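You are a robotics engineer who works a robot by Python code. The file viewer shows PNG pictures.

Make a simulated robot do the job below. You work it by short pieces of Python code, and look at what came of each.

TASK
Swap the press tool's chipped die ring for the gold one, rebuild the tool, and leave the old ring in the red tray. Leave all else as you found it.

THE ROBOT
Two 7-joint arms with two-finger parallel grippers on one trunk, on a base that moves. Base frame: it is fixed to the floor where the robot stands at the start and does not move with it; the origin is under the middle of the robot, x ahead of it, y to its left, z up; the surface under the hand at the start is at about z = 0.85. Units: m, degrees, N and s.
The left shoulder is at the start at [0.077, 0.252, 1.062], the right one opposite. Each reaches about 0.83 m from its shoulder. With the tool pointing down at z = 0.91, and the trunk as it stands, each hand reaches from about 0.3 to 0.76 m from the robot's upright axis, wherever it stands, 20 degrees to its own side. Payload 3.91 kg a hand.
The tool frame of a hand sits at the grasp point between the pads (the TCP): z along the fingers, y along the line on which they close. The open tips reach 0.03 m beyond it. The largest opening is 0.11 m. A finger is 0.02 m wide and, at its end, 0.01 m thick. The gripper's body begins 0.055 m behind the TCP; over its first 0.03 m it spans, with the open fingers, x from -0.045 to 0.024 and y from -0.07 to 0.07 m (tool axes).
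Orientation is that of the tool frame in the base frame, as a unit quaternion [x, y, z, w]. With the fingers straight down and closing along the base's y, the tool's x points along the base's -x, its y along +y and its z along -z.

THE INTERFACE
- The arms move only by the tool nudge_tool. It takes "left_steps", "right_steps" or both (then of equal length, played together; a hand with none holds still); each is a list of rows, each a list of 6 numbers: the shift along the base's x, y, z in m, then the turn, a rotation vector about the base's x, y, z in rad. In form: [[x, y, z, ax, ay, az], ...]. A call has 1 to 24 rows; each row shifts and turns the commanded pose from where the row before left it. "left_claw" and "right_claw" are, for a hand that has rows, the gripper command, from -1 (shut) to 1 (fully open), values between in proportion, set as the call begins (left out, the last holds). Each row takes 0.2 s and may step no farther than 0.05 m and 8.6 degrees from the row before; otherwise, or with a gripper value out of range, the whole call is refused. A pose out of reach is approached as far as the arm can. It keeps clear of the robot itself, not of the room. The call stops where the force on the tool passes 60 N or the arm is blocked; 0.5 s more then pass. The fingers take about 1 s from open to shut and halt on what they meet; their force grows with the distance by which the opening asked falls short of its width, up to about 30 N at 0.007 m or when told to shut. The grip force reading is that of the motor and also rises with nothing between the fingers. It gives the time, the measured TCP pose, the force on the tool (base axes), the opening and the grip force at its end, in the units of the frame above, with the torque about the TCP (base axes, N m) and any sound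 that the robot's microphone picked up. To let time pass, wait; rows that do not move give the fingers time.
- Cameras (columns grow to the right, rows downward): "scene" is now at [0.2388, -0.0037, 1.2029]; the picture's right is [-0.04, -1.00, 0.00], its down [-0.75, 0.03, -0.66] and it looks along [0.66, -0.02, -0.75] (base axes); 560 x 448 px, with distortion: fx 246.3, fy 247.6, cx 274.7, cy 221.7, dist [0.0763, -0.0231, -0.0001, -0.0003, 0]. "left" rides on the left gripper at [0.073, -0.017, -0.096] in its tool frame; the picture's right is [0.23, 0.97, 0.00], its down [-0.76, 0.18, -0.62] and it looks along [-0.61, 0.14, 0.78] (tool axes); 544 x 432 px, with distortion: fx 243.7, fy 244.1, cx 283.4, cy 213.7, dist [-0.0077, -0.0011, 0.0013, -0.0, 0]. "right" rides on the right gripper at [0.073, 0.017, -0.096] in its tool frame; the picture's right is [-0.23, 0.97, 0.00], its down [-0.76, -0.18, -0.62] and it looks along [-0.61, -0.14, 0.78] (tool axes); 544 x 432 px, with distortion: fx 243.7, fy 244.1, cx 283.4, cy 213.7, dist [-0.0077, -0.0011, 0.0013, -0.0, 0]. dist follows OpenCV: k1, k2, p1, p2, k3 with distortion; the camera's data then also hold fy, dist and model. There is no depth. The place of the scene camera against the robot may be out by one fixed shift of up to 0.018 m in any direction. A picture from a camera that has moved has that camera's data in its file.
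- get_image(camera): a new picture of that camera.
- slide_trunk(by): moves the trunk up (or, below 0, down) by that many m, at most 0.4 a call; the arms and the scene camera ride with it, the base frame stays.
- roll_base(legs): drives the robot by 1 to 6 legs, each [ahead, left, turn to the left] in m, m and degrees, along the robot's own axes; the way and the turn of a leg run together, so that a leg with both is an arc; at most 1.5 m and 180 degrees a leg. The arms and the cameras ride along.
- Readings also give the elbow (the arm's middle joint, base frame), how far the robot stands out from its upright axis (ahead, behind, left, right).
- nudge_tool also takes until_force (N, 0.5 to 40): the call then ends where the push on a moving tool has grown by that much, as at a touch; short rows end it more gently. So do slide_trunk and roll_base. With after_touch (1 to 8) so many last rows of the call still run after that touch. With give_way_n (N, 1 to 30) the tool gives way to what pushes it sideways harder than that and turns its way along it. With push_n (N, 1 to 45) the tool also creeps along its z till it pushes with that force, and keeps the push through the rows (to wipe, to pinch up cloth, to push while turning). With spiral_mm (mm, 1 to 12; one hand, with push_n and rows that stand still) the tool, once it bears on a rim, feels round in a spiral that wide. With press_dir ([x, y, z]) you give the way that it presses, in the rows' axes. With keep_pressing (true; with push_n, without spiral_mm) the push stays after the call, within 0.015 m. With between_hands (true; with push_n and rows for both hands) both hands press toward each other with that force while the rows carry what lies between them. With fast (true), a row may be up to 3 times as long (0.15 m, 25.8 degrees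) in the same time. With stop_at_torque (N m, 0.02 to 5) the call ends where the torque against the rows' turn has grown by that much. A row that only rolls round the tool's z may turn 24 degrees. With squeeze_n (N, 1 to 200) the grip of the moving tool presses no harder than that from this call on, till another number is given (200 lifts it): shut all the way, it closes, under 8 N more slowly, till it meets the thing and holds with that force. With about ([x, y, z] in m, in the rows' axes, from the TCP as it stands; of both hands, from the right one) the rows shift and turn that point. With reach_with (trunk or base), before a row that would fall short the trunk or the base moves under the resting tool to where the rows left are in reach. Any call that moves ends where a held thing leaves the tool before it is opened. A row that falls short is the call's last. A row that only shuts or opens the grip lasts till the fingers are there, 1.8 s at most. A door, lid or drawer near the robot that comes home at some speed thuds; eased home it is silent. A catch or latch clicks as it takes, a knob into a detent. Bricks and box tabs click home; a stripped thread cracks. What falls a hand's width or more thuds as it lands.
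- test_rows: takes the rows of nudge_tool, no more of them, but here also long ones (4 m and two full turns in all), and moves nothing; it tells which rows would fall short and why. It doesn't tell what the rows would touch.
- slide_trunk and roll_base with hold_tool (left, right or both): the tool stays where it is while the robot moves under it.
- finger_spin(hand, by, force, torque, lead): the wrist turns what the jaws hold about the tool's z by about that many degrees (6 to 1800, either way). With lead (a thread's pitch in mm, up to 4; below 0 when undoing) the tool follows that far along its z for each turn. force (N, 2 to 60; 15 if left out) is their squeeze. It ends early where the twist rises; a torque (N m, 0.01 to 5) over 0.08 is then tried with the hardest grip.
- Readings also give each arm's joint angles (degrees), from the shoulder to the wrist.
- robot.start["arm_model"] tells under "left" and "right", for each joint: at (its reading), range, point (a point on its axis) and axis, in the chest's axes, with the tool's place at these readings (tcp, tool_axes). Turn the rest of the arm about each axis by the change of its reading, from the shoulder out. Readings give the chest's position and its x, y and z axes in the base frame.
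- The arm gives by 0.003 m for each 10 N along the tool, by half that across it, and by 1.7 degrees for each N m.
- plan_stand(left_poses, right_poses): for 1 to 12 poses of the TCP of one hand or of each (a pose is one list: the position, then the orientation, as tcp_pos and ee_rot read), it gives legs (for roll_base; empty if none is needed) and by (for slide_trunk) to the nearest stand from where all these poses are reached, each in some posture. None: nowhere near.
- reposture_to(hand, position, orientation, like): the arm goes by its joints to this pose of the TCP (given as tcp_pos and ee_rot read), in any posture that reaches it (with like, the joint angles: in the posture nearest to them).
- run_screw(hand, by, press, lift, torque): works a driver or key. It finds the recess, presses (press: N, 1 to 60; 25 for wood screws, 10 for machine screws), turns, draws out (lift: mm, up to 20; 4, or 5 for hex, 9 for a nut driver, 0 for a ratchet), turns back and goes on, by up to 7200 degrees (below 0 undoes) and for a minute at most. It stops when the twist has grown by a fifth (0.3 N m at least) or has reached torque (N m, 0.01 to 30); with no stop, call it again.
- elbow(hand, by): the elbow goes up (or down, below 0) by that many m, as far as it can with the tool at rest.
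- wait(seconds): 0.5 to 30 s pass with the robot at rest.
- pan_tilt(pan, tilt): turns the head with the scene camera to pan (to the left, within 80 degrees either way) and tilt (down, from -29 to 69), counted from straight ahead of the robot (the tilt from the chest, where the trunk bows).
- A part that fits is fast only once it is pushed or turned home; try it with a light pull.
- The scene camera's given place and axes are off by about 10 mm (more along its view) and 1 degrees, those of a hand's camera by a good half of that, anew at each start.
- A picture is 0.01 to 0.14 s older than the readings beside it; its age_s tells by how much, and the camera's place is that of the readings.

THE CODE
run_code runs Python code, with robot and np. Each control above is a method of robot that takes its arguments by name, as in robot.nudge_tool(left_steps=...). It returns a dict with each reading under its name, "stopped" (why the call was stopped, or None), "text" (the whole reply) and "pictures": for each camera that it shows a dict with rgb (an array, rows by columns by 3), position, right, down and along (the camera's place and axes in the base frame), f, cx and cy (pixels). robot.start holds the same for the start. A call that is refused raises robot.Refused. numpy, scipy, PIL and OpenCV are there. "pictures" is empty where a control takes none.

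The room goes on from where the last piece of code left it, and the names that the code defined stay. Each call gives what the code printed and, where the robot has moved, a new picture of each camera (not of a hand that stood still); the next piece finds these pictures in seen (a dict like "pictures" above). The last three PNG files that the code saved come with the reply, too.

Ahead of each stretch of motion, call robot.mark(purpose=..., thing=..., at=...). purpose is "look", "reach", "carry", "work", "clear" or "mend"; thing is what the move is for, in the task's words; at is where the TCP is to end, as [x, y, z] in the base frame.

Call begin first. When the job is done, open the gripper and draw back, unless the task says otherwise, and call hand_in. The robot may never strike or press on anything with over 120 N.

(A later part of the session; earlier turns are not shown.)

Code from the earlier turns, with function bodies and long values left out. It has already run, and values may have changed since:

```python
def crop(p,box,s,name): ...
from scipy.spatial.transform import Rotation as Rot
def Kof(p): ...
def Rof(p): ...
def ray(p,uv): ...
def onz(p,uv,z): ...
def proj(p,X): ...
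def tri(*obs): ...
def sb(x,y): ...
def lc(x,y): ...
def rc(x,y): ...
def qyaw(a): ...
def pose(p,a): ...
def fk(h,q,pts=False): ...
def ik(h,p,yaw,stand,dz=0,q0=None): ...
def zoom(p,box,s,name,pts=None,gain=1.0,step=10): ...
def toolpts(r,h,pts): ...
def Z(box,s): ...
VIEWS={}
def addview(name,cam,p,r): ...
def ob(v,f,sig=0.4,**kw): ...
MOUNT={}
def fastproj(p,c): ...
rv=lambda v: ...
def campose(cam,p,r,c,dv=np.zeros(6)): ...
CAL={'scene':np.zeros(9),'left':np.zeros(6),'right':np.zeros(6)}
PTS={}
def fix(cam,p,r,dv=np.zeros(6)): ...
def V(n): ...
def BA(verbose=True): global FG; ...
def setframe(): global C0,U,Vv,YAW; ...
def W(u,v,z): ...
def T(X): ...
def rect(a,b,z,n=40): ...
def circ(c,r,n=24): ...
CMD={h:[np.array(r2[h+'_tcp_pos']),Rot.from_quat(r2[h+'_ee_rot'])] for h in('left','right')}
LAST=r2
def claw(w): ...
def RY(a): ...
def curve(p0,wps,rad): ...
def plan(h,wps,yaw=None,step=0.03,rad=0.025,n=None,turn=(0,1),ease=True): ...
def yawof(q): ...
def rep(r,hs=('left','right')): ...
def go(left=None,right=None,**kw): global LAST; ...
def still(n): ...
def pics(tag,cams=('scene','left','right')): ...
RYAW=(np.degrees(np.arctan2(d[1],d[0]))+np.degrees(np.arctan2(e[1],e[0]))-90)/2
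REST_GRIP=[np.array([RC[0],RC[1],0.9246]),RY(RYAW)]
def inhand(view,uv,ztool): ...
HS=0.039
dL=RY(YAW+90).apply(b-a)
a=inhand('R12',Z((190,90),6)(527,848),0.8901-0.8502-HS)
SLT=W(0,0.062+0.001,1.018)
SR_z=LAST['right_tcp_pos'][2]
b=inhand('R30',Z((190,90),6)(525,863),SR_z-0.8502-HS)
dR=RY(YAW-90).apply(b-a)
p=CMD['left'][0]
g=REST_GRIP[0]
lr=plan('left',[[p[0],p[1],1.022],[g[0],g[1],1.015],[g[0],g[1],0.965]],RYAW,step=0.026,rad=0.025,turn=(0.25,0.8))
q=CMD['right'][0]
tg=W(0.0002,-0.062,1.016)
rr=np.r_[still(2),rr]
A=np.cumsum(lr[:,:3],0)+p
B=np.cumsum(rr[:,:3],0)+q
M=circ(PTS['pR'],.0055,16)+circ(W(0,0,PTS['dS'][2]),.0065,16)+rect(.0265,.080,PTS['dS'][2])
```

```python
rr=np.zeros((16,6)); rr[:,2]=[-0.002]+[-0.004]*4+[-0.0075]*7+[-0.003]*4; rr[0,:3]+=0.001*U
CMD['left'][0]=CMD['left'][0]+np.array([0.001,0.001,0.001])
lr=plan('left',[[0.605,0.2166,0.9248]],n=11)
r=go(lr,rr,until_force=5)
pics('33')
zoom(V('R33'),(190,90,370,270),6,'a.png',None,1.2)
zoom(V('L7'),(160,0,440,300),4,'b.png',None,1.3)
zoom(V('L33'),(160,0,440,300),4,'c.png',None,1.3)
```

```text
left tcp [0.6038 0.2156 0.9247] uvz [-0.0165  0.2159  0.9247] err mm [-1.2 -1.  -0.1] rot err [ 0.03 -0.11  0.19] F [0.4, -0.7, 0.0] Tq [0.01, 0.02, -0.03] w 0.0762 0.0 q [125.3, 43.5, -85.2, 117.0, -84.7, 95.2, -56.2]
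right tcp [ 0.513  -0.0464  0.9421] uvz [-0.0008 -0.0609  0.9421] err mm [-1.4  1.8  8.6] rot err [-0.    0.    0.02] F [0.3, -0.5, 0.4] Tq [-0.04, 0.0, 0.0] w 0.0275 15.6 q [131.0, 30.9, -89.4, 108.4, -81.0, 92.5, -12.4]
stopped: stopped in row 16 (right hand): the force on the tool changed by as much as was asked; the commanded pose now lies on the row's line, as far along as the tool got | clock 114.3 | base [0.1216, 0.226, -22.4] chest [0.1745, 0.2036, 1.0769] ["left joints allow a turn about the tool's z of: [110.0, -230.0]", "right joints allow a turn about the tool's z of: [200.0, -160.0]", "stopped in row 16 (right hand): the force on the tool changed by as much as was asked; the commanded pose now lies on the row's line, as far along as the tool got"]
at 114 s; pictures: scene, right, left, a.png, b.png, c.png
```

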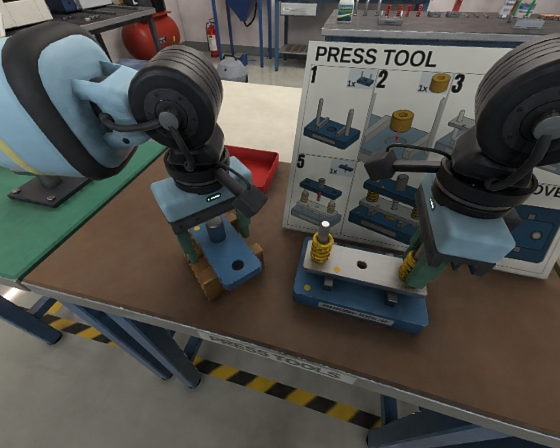

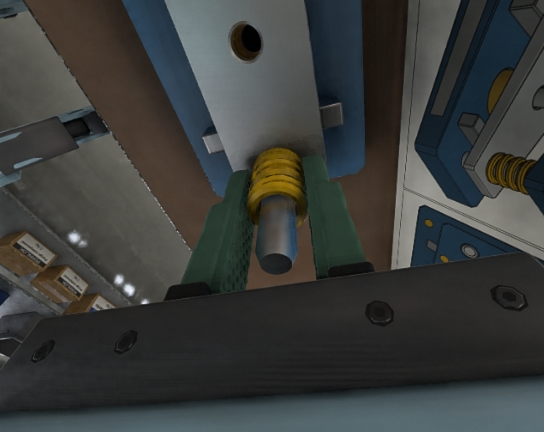

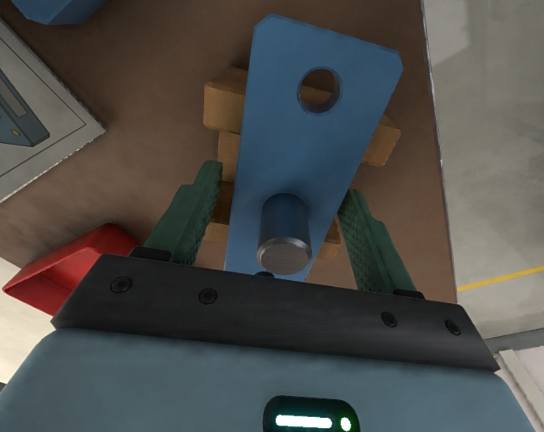

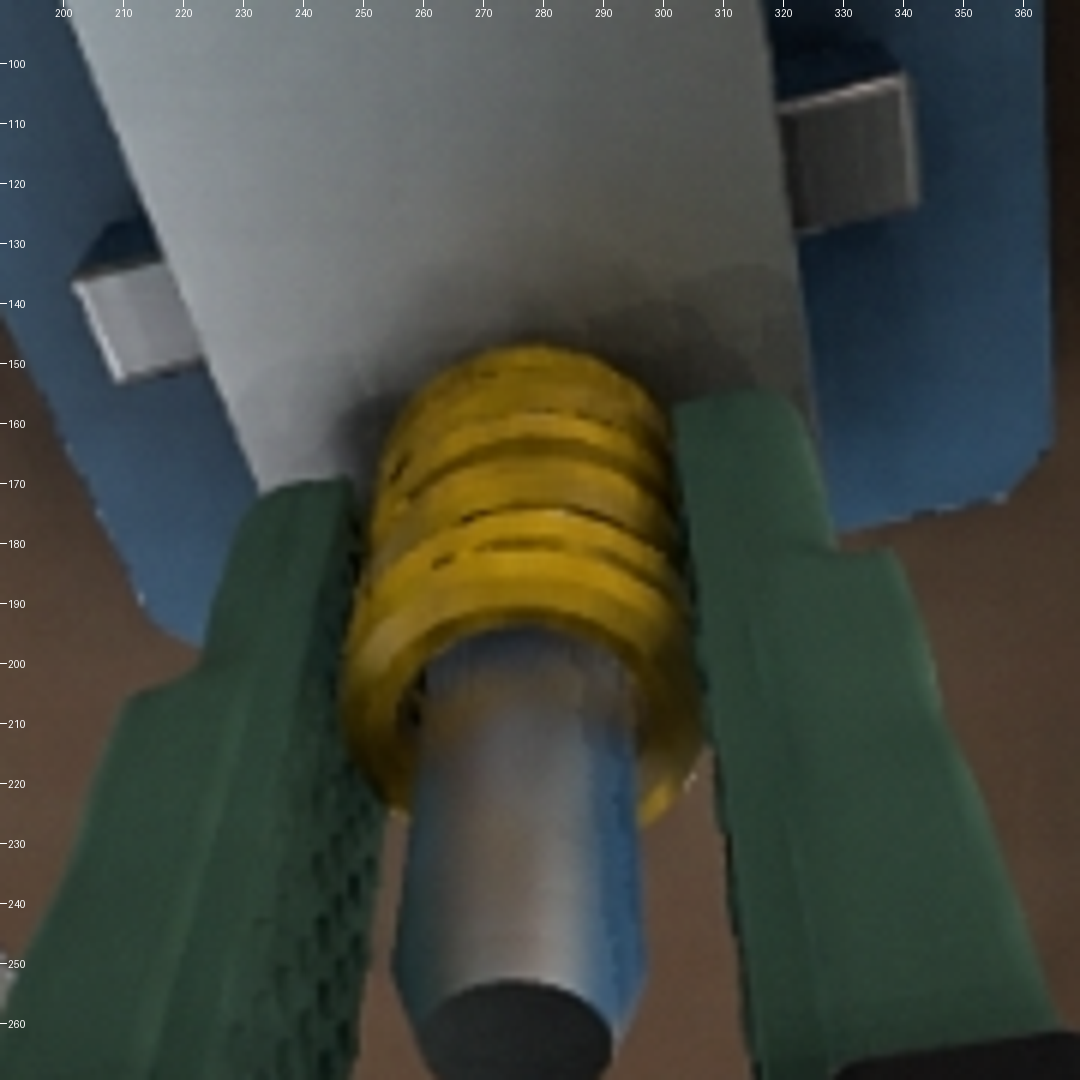

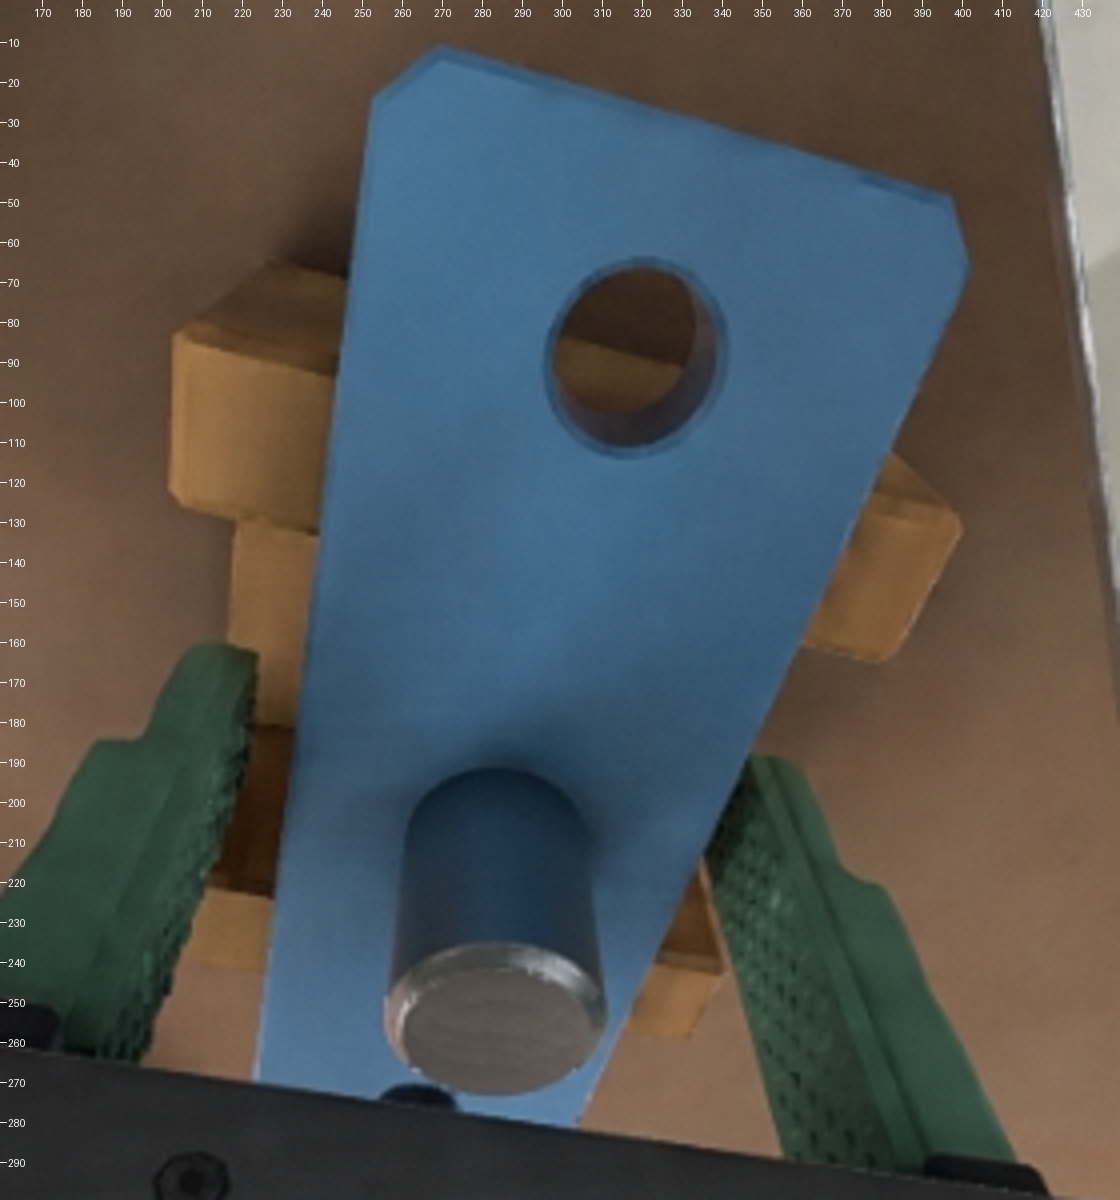

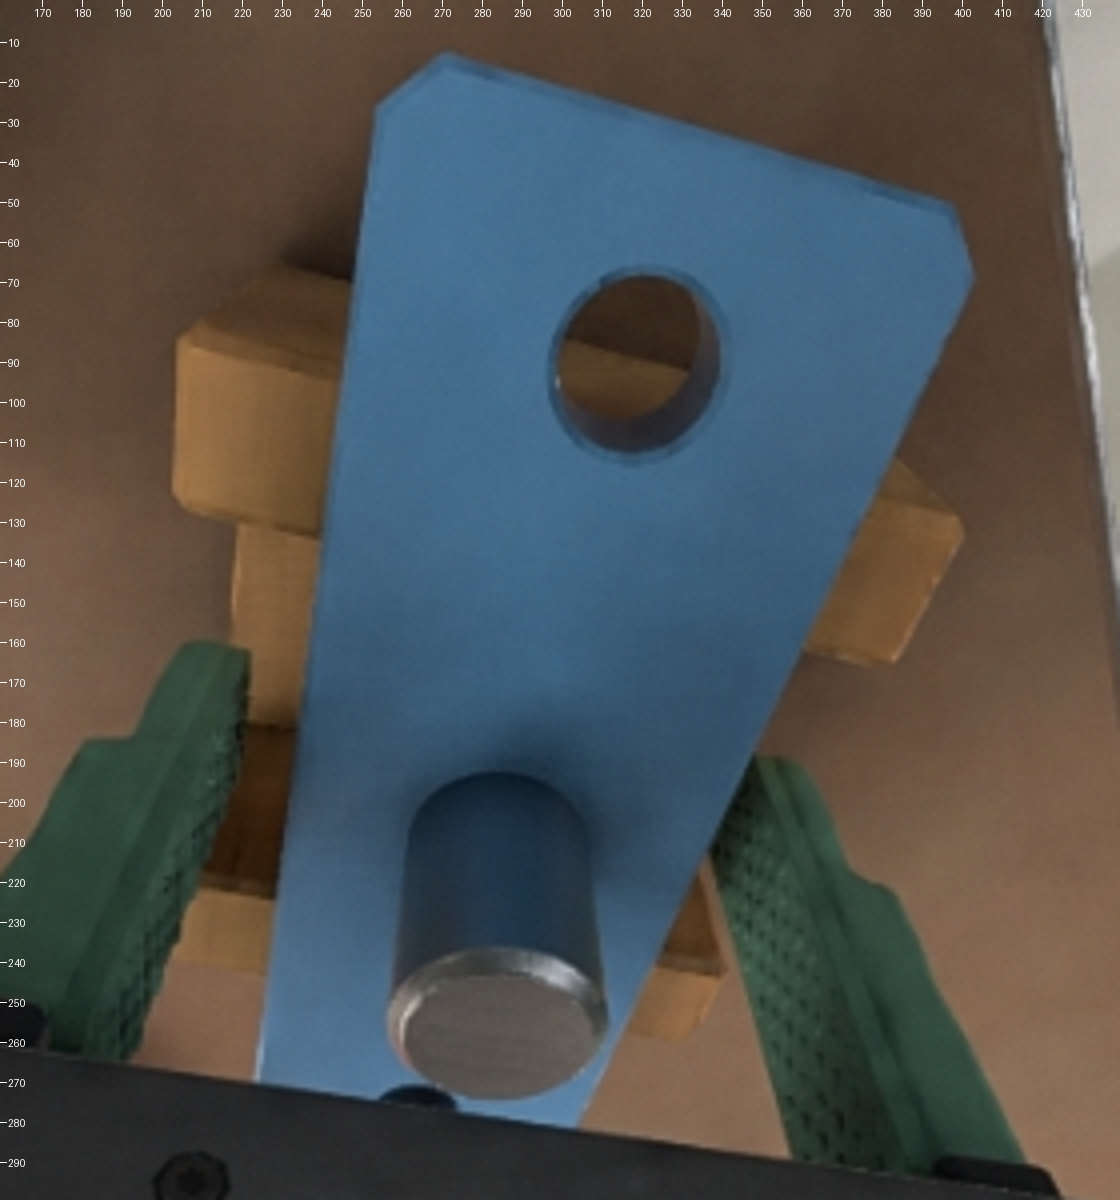

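```python
robot.mark(purpose="clear",thing="right spring on its pillar",at=W(-0.05,-0.27,1.04).tolist())
ax=np.array([np.cos(np.radians(RYAW)),np.sin(np.radians(RYAW)),0])
q=CMD['right'][0]
rr=np.r_[still(2),plan('right',[[q[0],q[1],1.035],W(-0.05,-0.27,1.04)],step=0.03,rad=0.03)]
lr=still(len(rr)); lr[0,:3]=0.0008*ax
r=go(lr,rr,left_claw=-1,right_claw=claw(0.06),squeeze_n=200)
pics('34')
zoom(V('L34'),(160,0,440,300),4,'a.png',None,1.3)
zoom(V('L5'),(160,0,440,300),4,'b.png',None,1.3)
```

```text
left tcp [0.6039 0.2156 0.9247] uvz [-0.0164  0.216   0.9247] err mm [-0.6 -0.4  0. ] rot err [ 0.    0.   -0.11] F [-2.6, -0.4, -1.3] Tq [0.03, 0.0, 0.04] w 0.0581 30.6 q [125.6, 43.5, -85.0, 117.0, -84.5, 95.4, -56.3]
right tcp [ 0.3881 -0.223   1.0389] uvz [-0.0491 -0.2717  1.0389] err mm [ 0.1 -1.9 -1.1] rot err [0.   0.   0.16] F [0.0, 0.3, -0.1] Tq [0.0, 0.0, -0.01] w 0.0595 0.0 q [140.0, 64.3, -80.7, 117.3, -70.5, 108.6, -33.3]
stopped: None | clock 117.8 | base [0.1216, 0.226, -22.4] chest [0.175, 0.2051, 1.0754] ["left joints allow a turn about the tool's z of: [110.0, -230.0]", "right joints allow a turn about the tool's z of: [210.0, -140.0]"]
at 118 s; pictures: scene, right, left, a.png, b.png
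```

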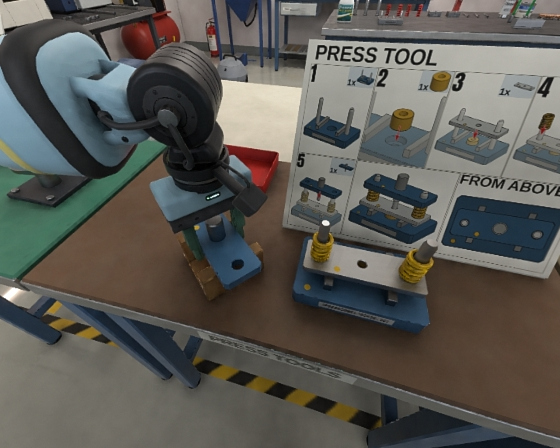

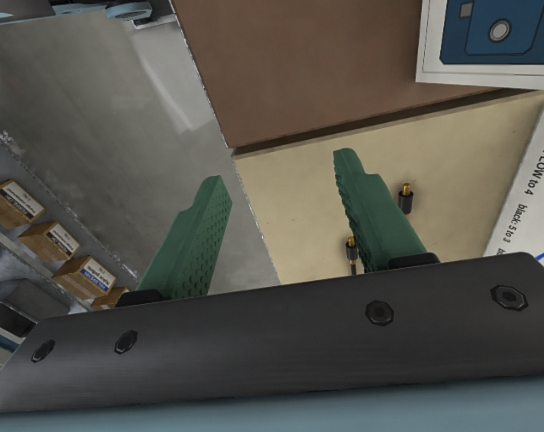

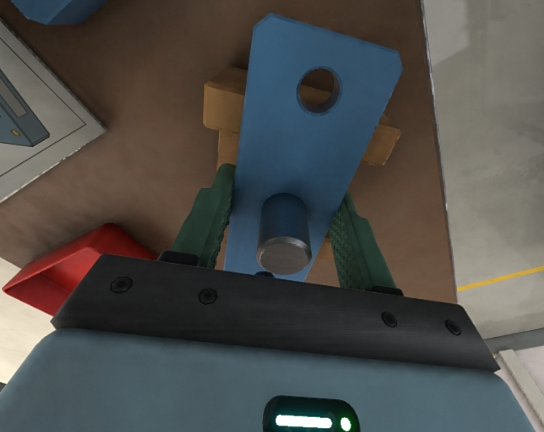

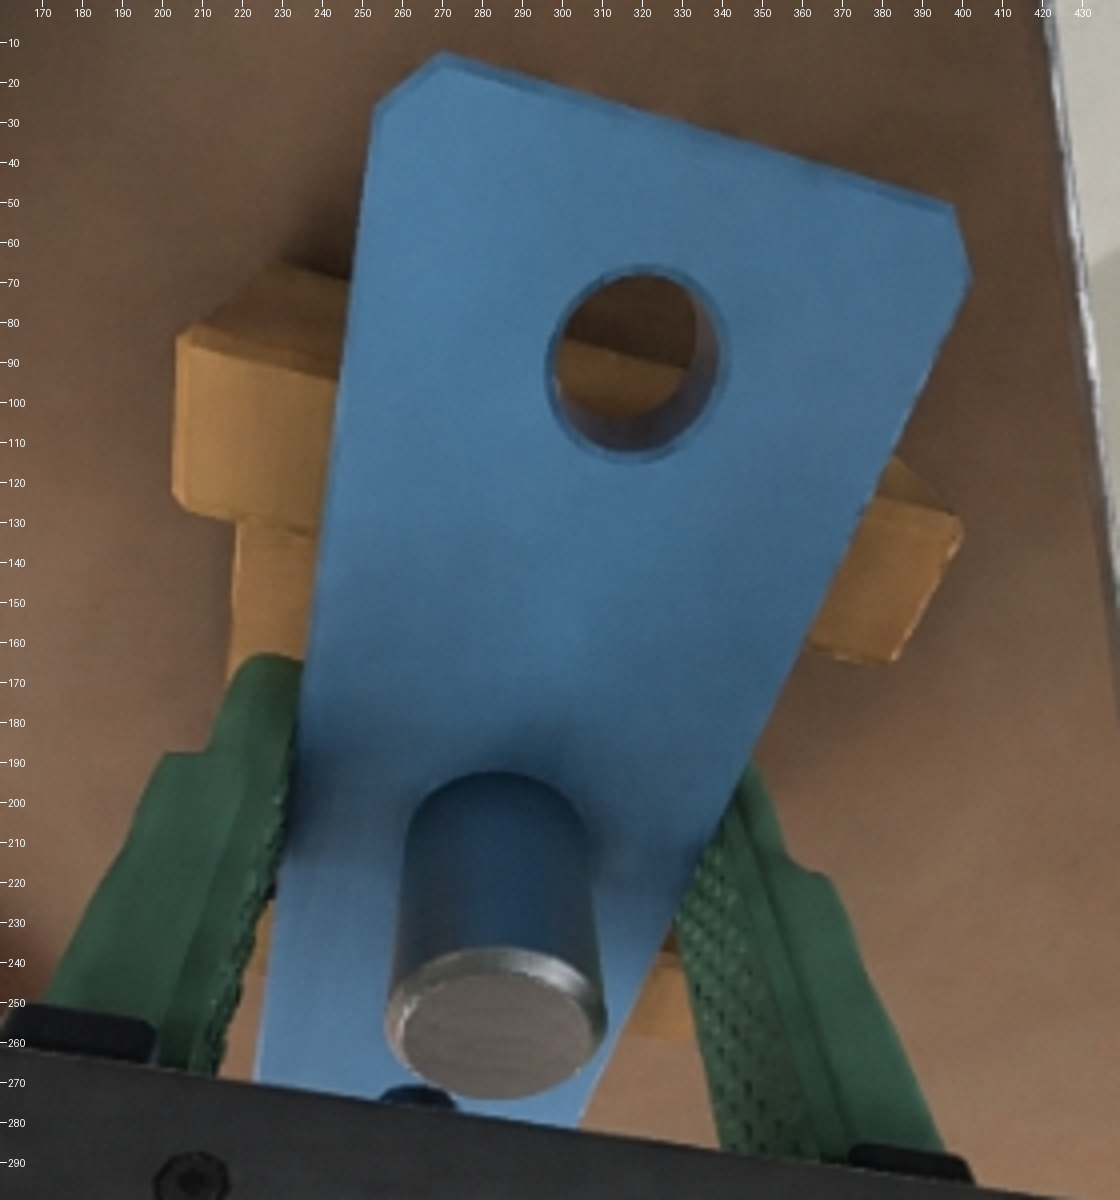

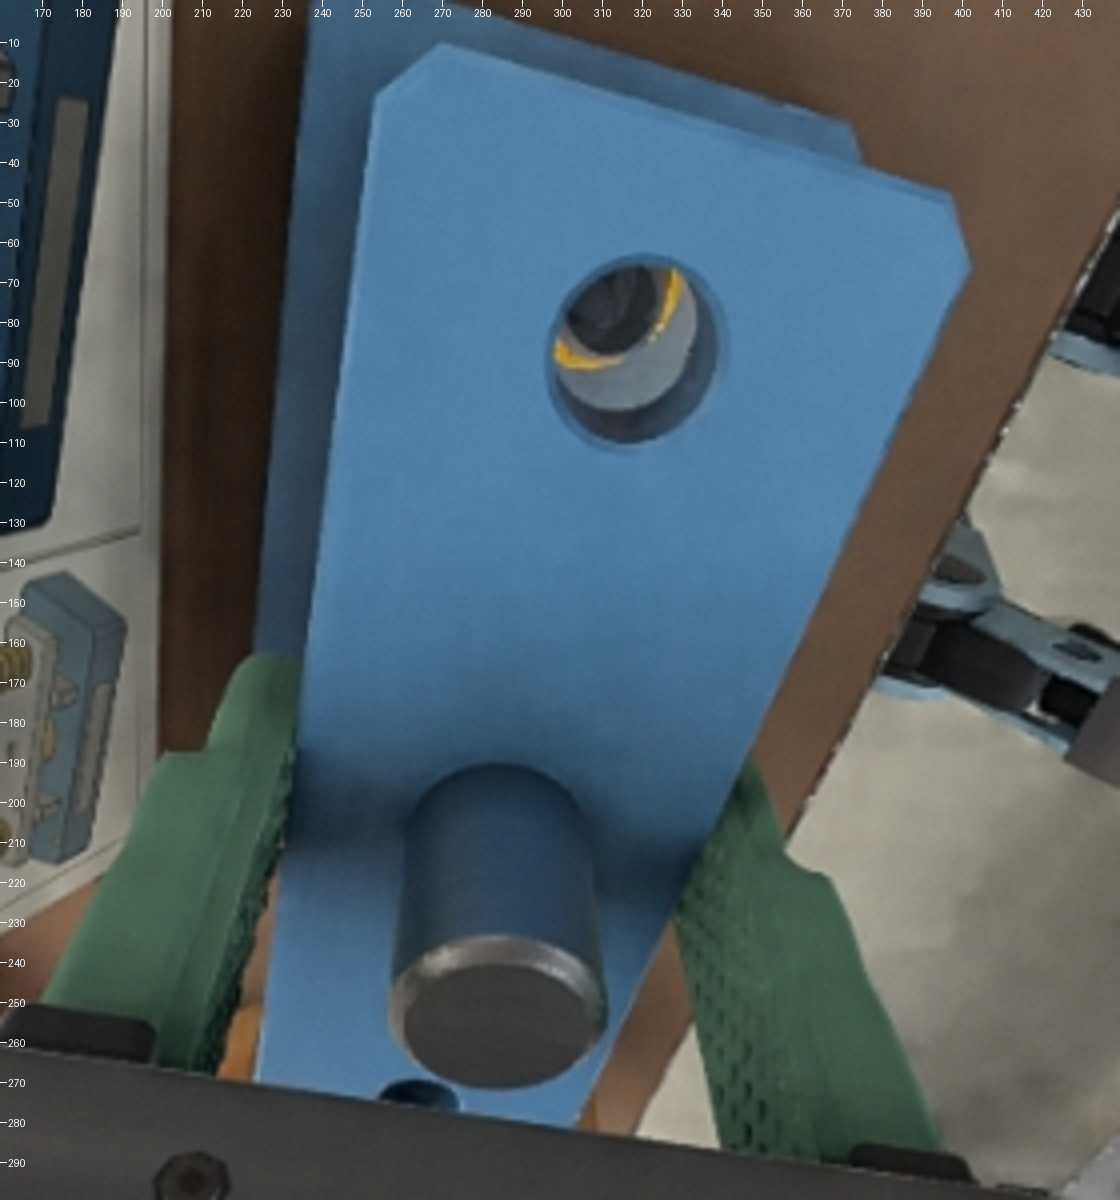

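```python
robot.mark(purpose="carry",thing="top plate, back onto the pillars",at=W(0,-0.001,0.967).tolist())
p=CMD['left'][0]; tg=W(0,-0.001,1.005)
rows=plan('left',[[p[0],p[1],1.062],[tg[0],tg[1],1.072],tg],YAW+90,step=0.022,rad=0.03,turn=(0.28,0.8))
for x in np.cumsum(rows[:,:3],0)+p: print(T(x),end=' ')
t=robot.test_rows(left_steps=rows.tolist())['text']; print(len(rows),t)
assert 'every row' in t
r=go(rows)
pics('35',('left','scene'))
M=circ(PTS['pR'],.0055,24)
zoom(V('L35'),(250,20,400,150),8,'a.png',proj(V('L35'),M),1.3)
zoom(V('S35'),(280,160,470,340),6,'b.png',None,1.4)
```

```text
[-0.016   0.2165  0.9344] [-0.016   0.2165  0.9527] [-0.016   0.2165  0.9742] [-0.016   0.2165  0.9957] [-0.016   0.2165  1.0172] [-0.0159  0.2161  1.0386] [-0.0152  0.2064  1.0571] [-0.0137  0.1862  1.0634] [-0.0122  0.1648  1.0644] [-0.0106  0.1434  1.0654] [-0.009   0.122   1.0663] [-0.0074  0.1005  1.0673] [-0.0059  0.0791  1.0683] [-0.0043  0.0577  1.0693] [-0.0027  0.0363  1.0703] [-0.0012  0.015   1.0691] [-0.0001  0.0007  1.0543] [ 0.    -0.001  1.033] [ 0.     -0.001   1.0147] [ 0.    -0.001  1.005] 20 every row is in reach
left tcp [0.5369 0.0083 1.0039] uvz [ 0.0005 -0.0012  1.0039] err mm [ 0.4 -0.4 -1.1] rot err [ 0.03  0.16 -0.39] F [0.5, -0.6, -13.5] Tq [-0.01, 0.0, -0.02] w 0.0581 30.4 q [142.8, 5.9, -93.3, 86.9, -69.1, 90.1, -9.9]
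stopped: None | clock 122.3 | base [0.1216, 0.226, -22.4] chest [0.1757, 0.204, 1.0761] ["left joints allow a turn about the tool's z of: [160.0, -200.0]"]
at 122 s; pictures: scene, left, a.png, b.png
```

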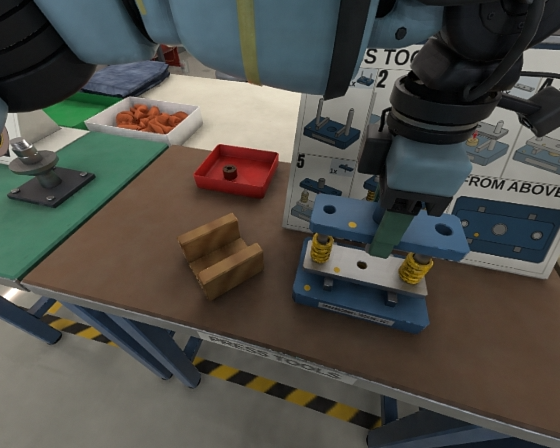

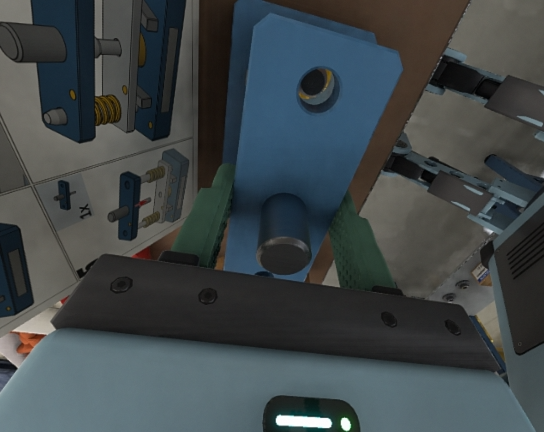

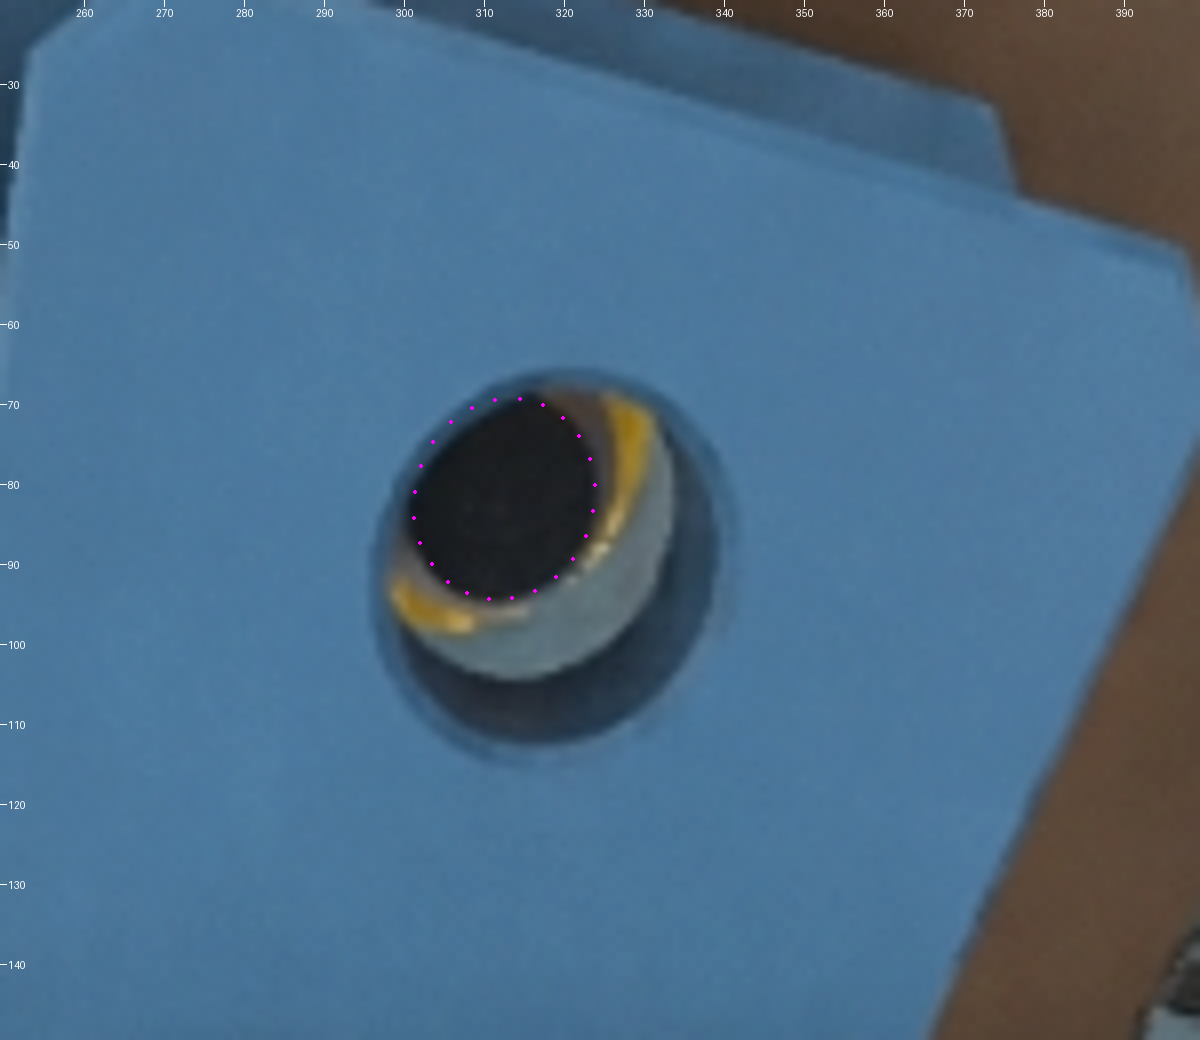

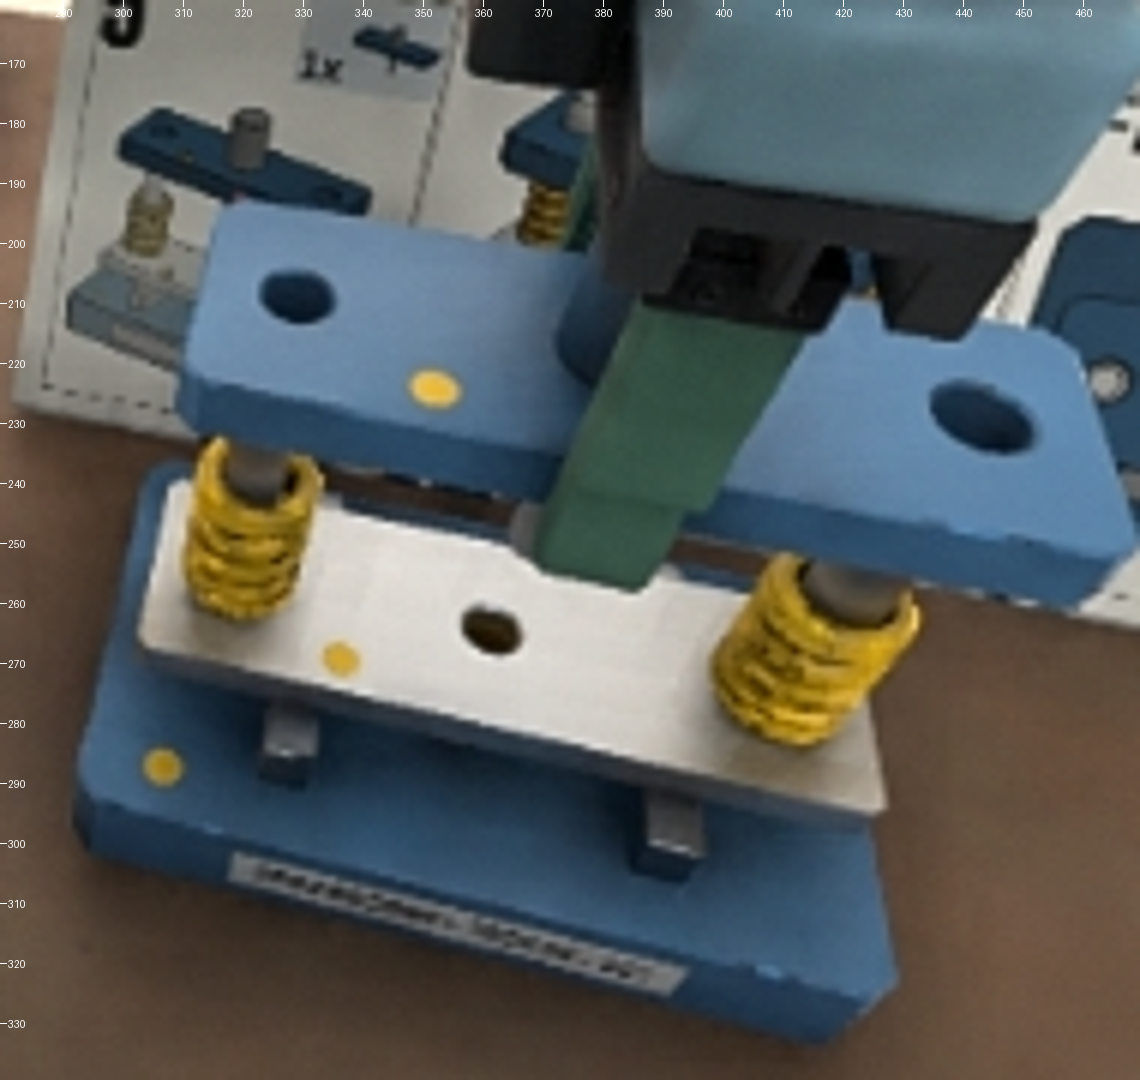

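```python
rows=np.zeros((15,6)); rows[:,2]=-0.003; rows[0,:3]+=-0.0004*U; rows[0,5]=np.radians(0.3)
r=go(rows,until_force=13)
pics('36',('left','scene'))
zoom(V('L36'),(160,0,440,300),4,'a.png',None,1.3)
```

```text
left tcp [0.5369 0.01   0.9651] uvz [-0.0001  0.0003  0.9651] err mm [0.7 1.1 5.1] rot err [ 0.29  0.19 -0.22] F [-1.2, 3.6, -10.8] Tq [0.01, 0.03, -0.07] w 0.0581 29.6 q [139.9, 6.1, -96.1, 89.2, -71.9, 86.5, -8.3]
stopped: stopped in row 15 (left hand): the force on the tool changed by as much as was asked; the commanded pose now lies on the row's line, as far along as the tool got | clock 126.0 | base [0.1216, 0.226, -22.4] chest [0.1761, 0.2039, 1.0776] ["left joints allow a turn about the tool's z of: [160.0, -200.0]", "stopped in row 15 (left hand): the force on the tool changed by as much as was asked; the commanded pose now lies on the row's line, as far along as the tool got"]
at 126 s; pictures: scene, left, a.png
```

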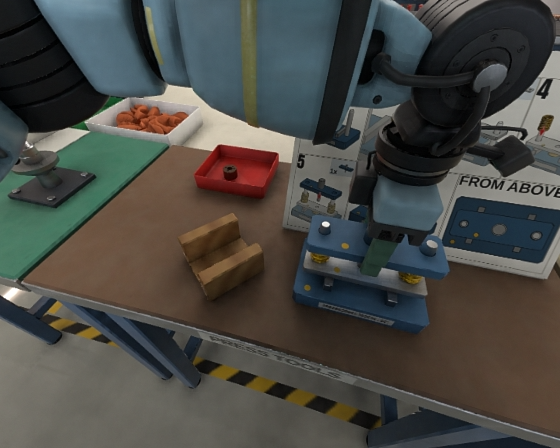

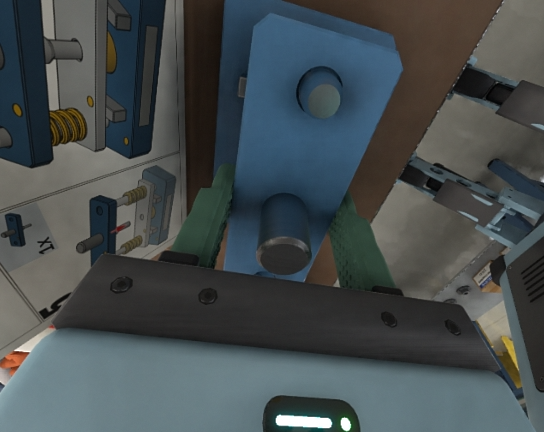

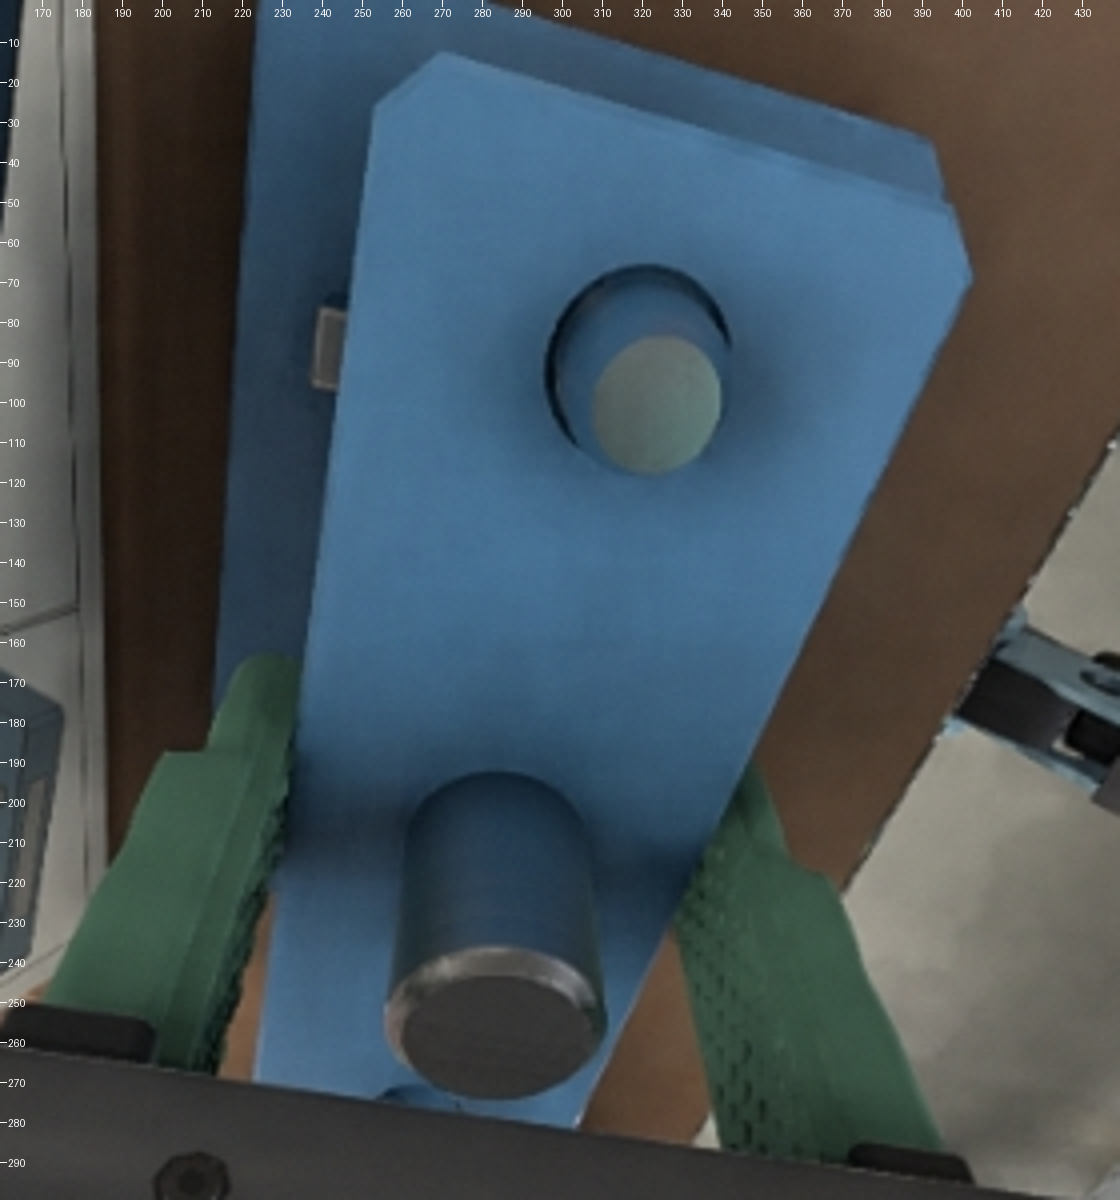

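```python
robot.mark(purpose="clear",thing="rebuilt press tool",at=W(-0.07,0.2,1.07).tolist())
r=go(still(2),left_claw=claw(0.085))
p=CMD['left'][0]
r=go(plan('left',[[p[0],p[1],1.06],W(-0.07,0.2,1.075)],step=0.03,rad=0.025))
pics('37')
M=circ(PTS['pL'],.0047,12)+circ(PTS['pR'],.0055,12)+circ(PTS['sh'],.0095)+circ(PTS['dT'],.004,10)+circ(PTS['dS'],.004,10)+circ(PTS['dB'],.004,10)+[PTS[k] for k in('w1','w2','w3','w4','w5','w6','w7','w8','t1','t2','t3','t4')]
zoom(V('S37'),(280,200,460,340),7,'a.png',proj(V('S37'),M),1.4)
zoom(V('S37'),(150,135,290,310),7,'b.png',proj(V('S37'),M),1.4)
```

```text
left tcp [0.5369 0.0099 0.9652] uvz [-0.0001  0.0002  0.9652] err mm [ 0.  -0.1  0.1] rot err [-0.1  -0.06  0.  ] F [-0.2, 0.4, -0.3] Tq [0.02, 0.02, 0.04] w 0.0846 0.1 q [139.8, 6.1, -96.0, 89.2, -72.0, 86.4, -8.3]
stopped: None | clock 127.8 | base [0.1216, 0.226, -22.4] chest [0.1757, 0.2037, 1.0776] ["left joints allow a turn about the tool's z of: [160.0, -200.0]"]
left tcp [0.5498 0.2206 1.0758] uvz [-0.0683  0.2     1.0758] err mm [ 1.6 -0.6  0.8] rot err [-0.38 -0.26 -0.06] F [-0.4, -0.9, 0.1] Tq [0.0, -0.03, -0.02] w 0.0846 0.2 q [150.2, 40.9, -86.0, 116.0, -60.6, 100.1, -11.4]
stopped: None | clock 130.7 | base [0.1216, 0.226, -22.4] chest [0.1757, 0.2036, 1.0775] ["left joints allow a turn about the tool's z of: [160.0, -190.0]"]
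at 131 s; pictures: scene, left, a.png, b.png
```

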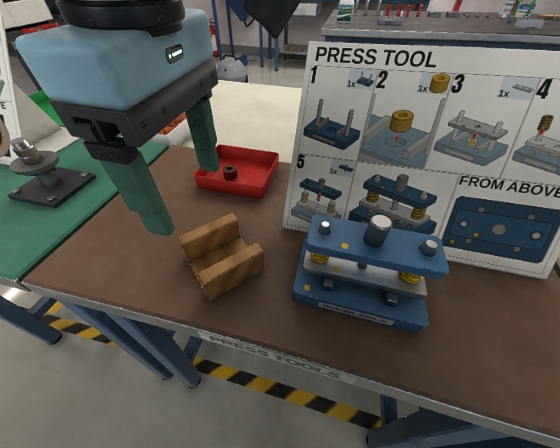

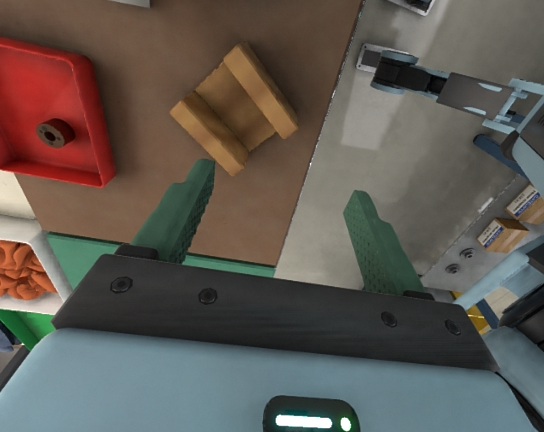

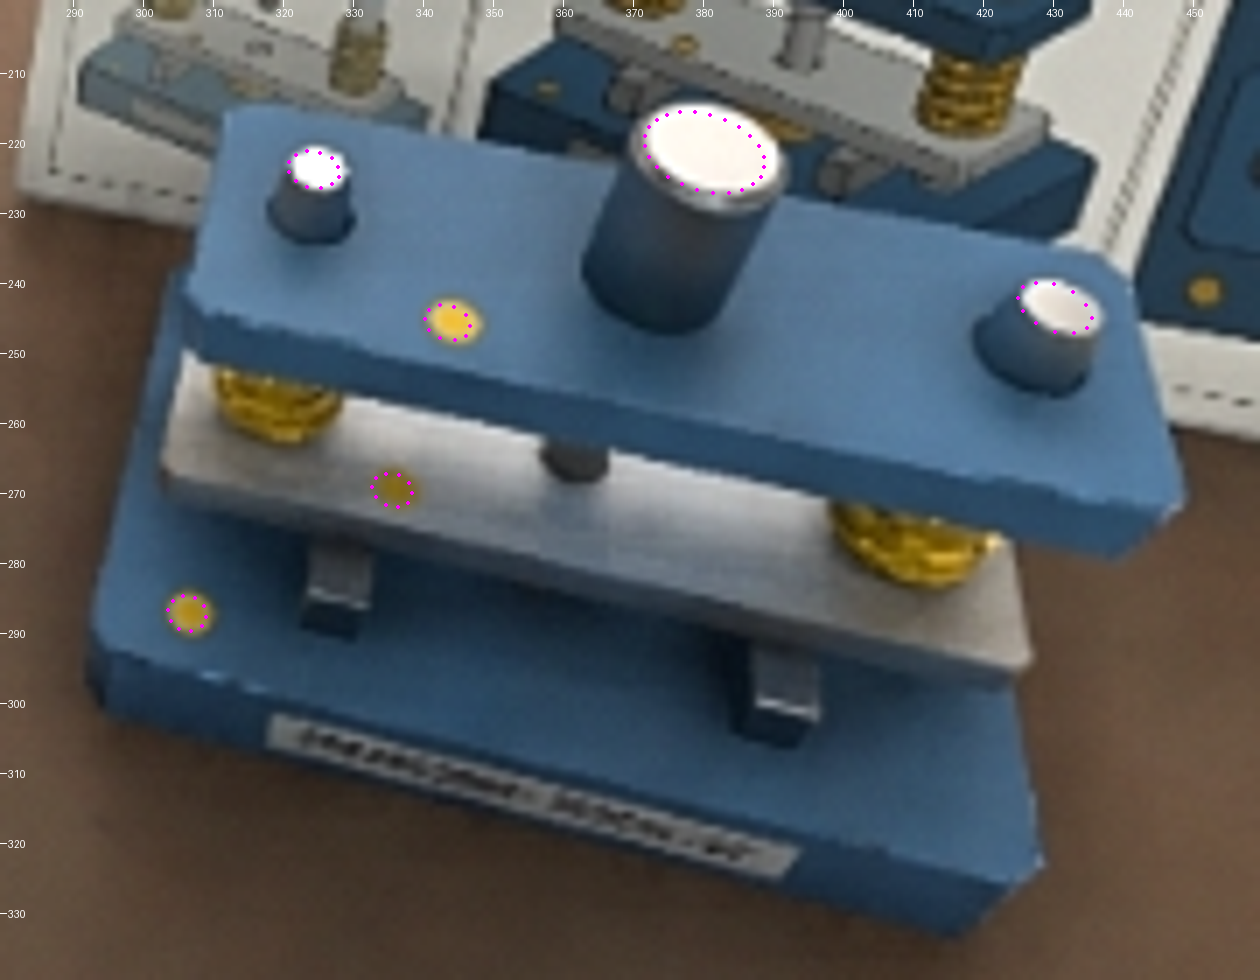

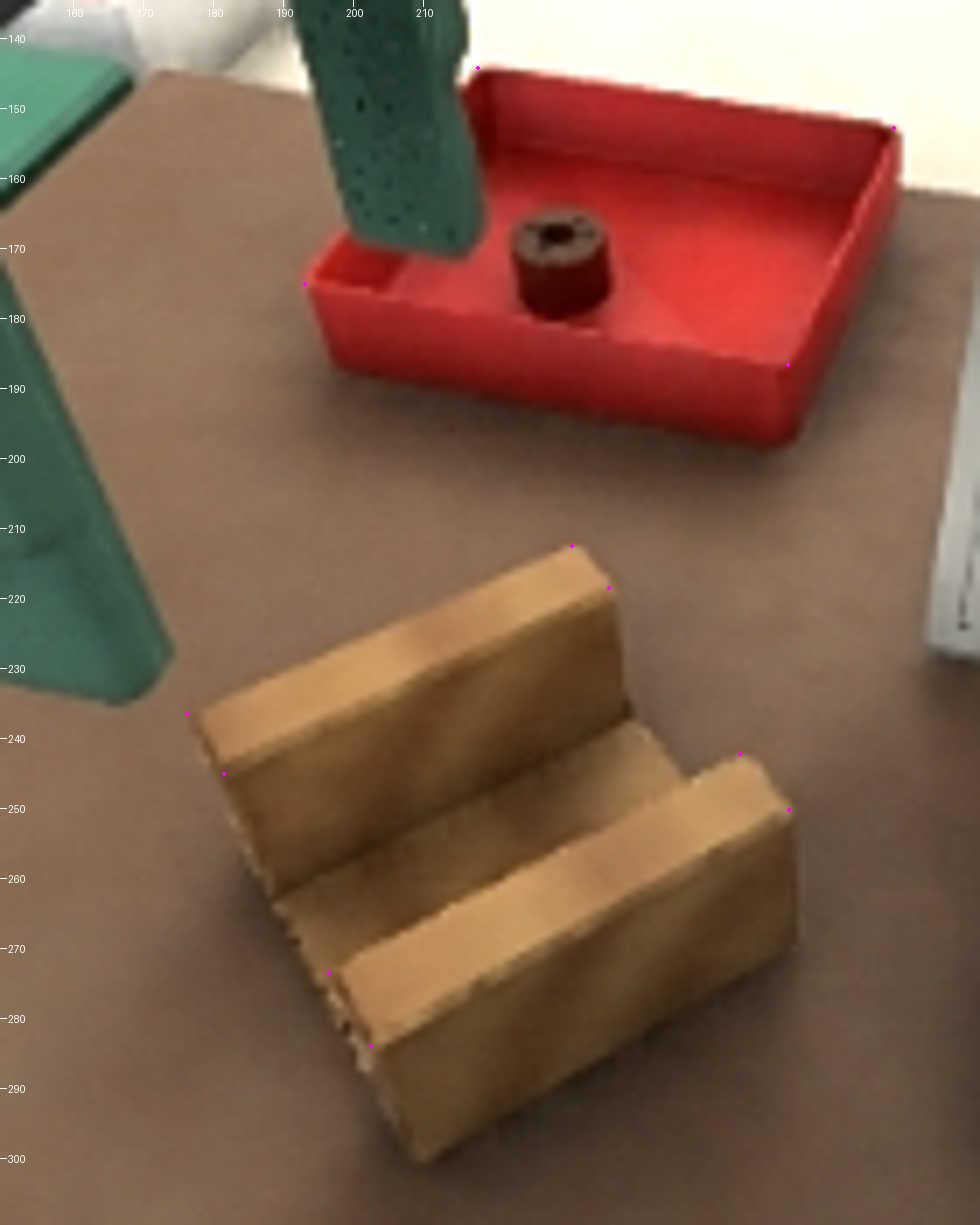

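Request:
hand_in()

```text
Handed in.
```

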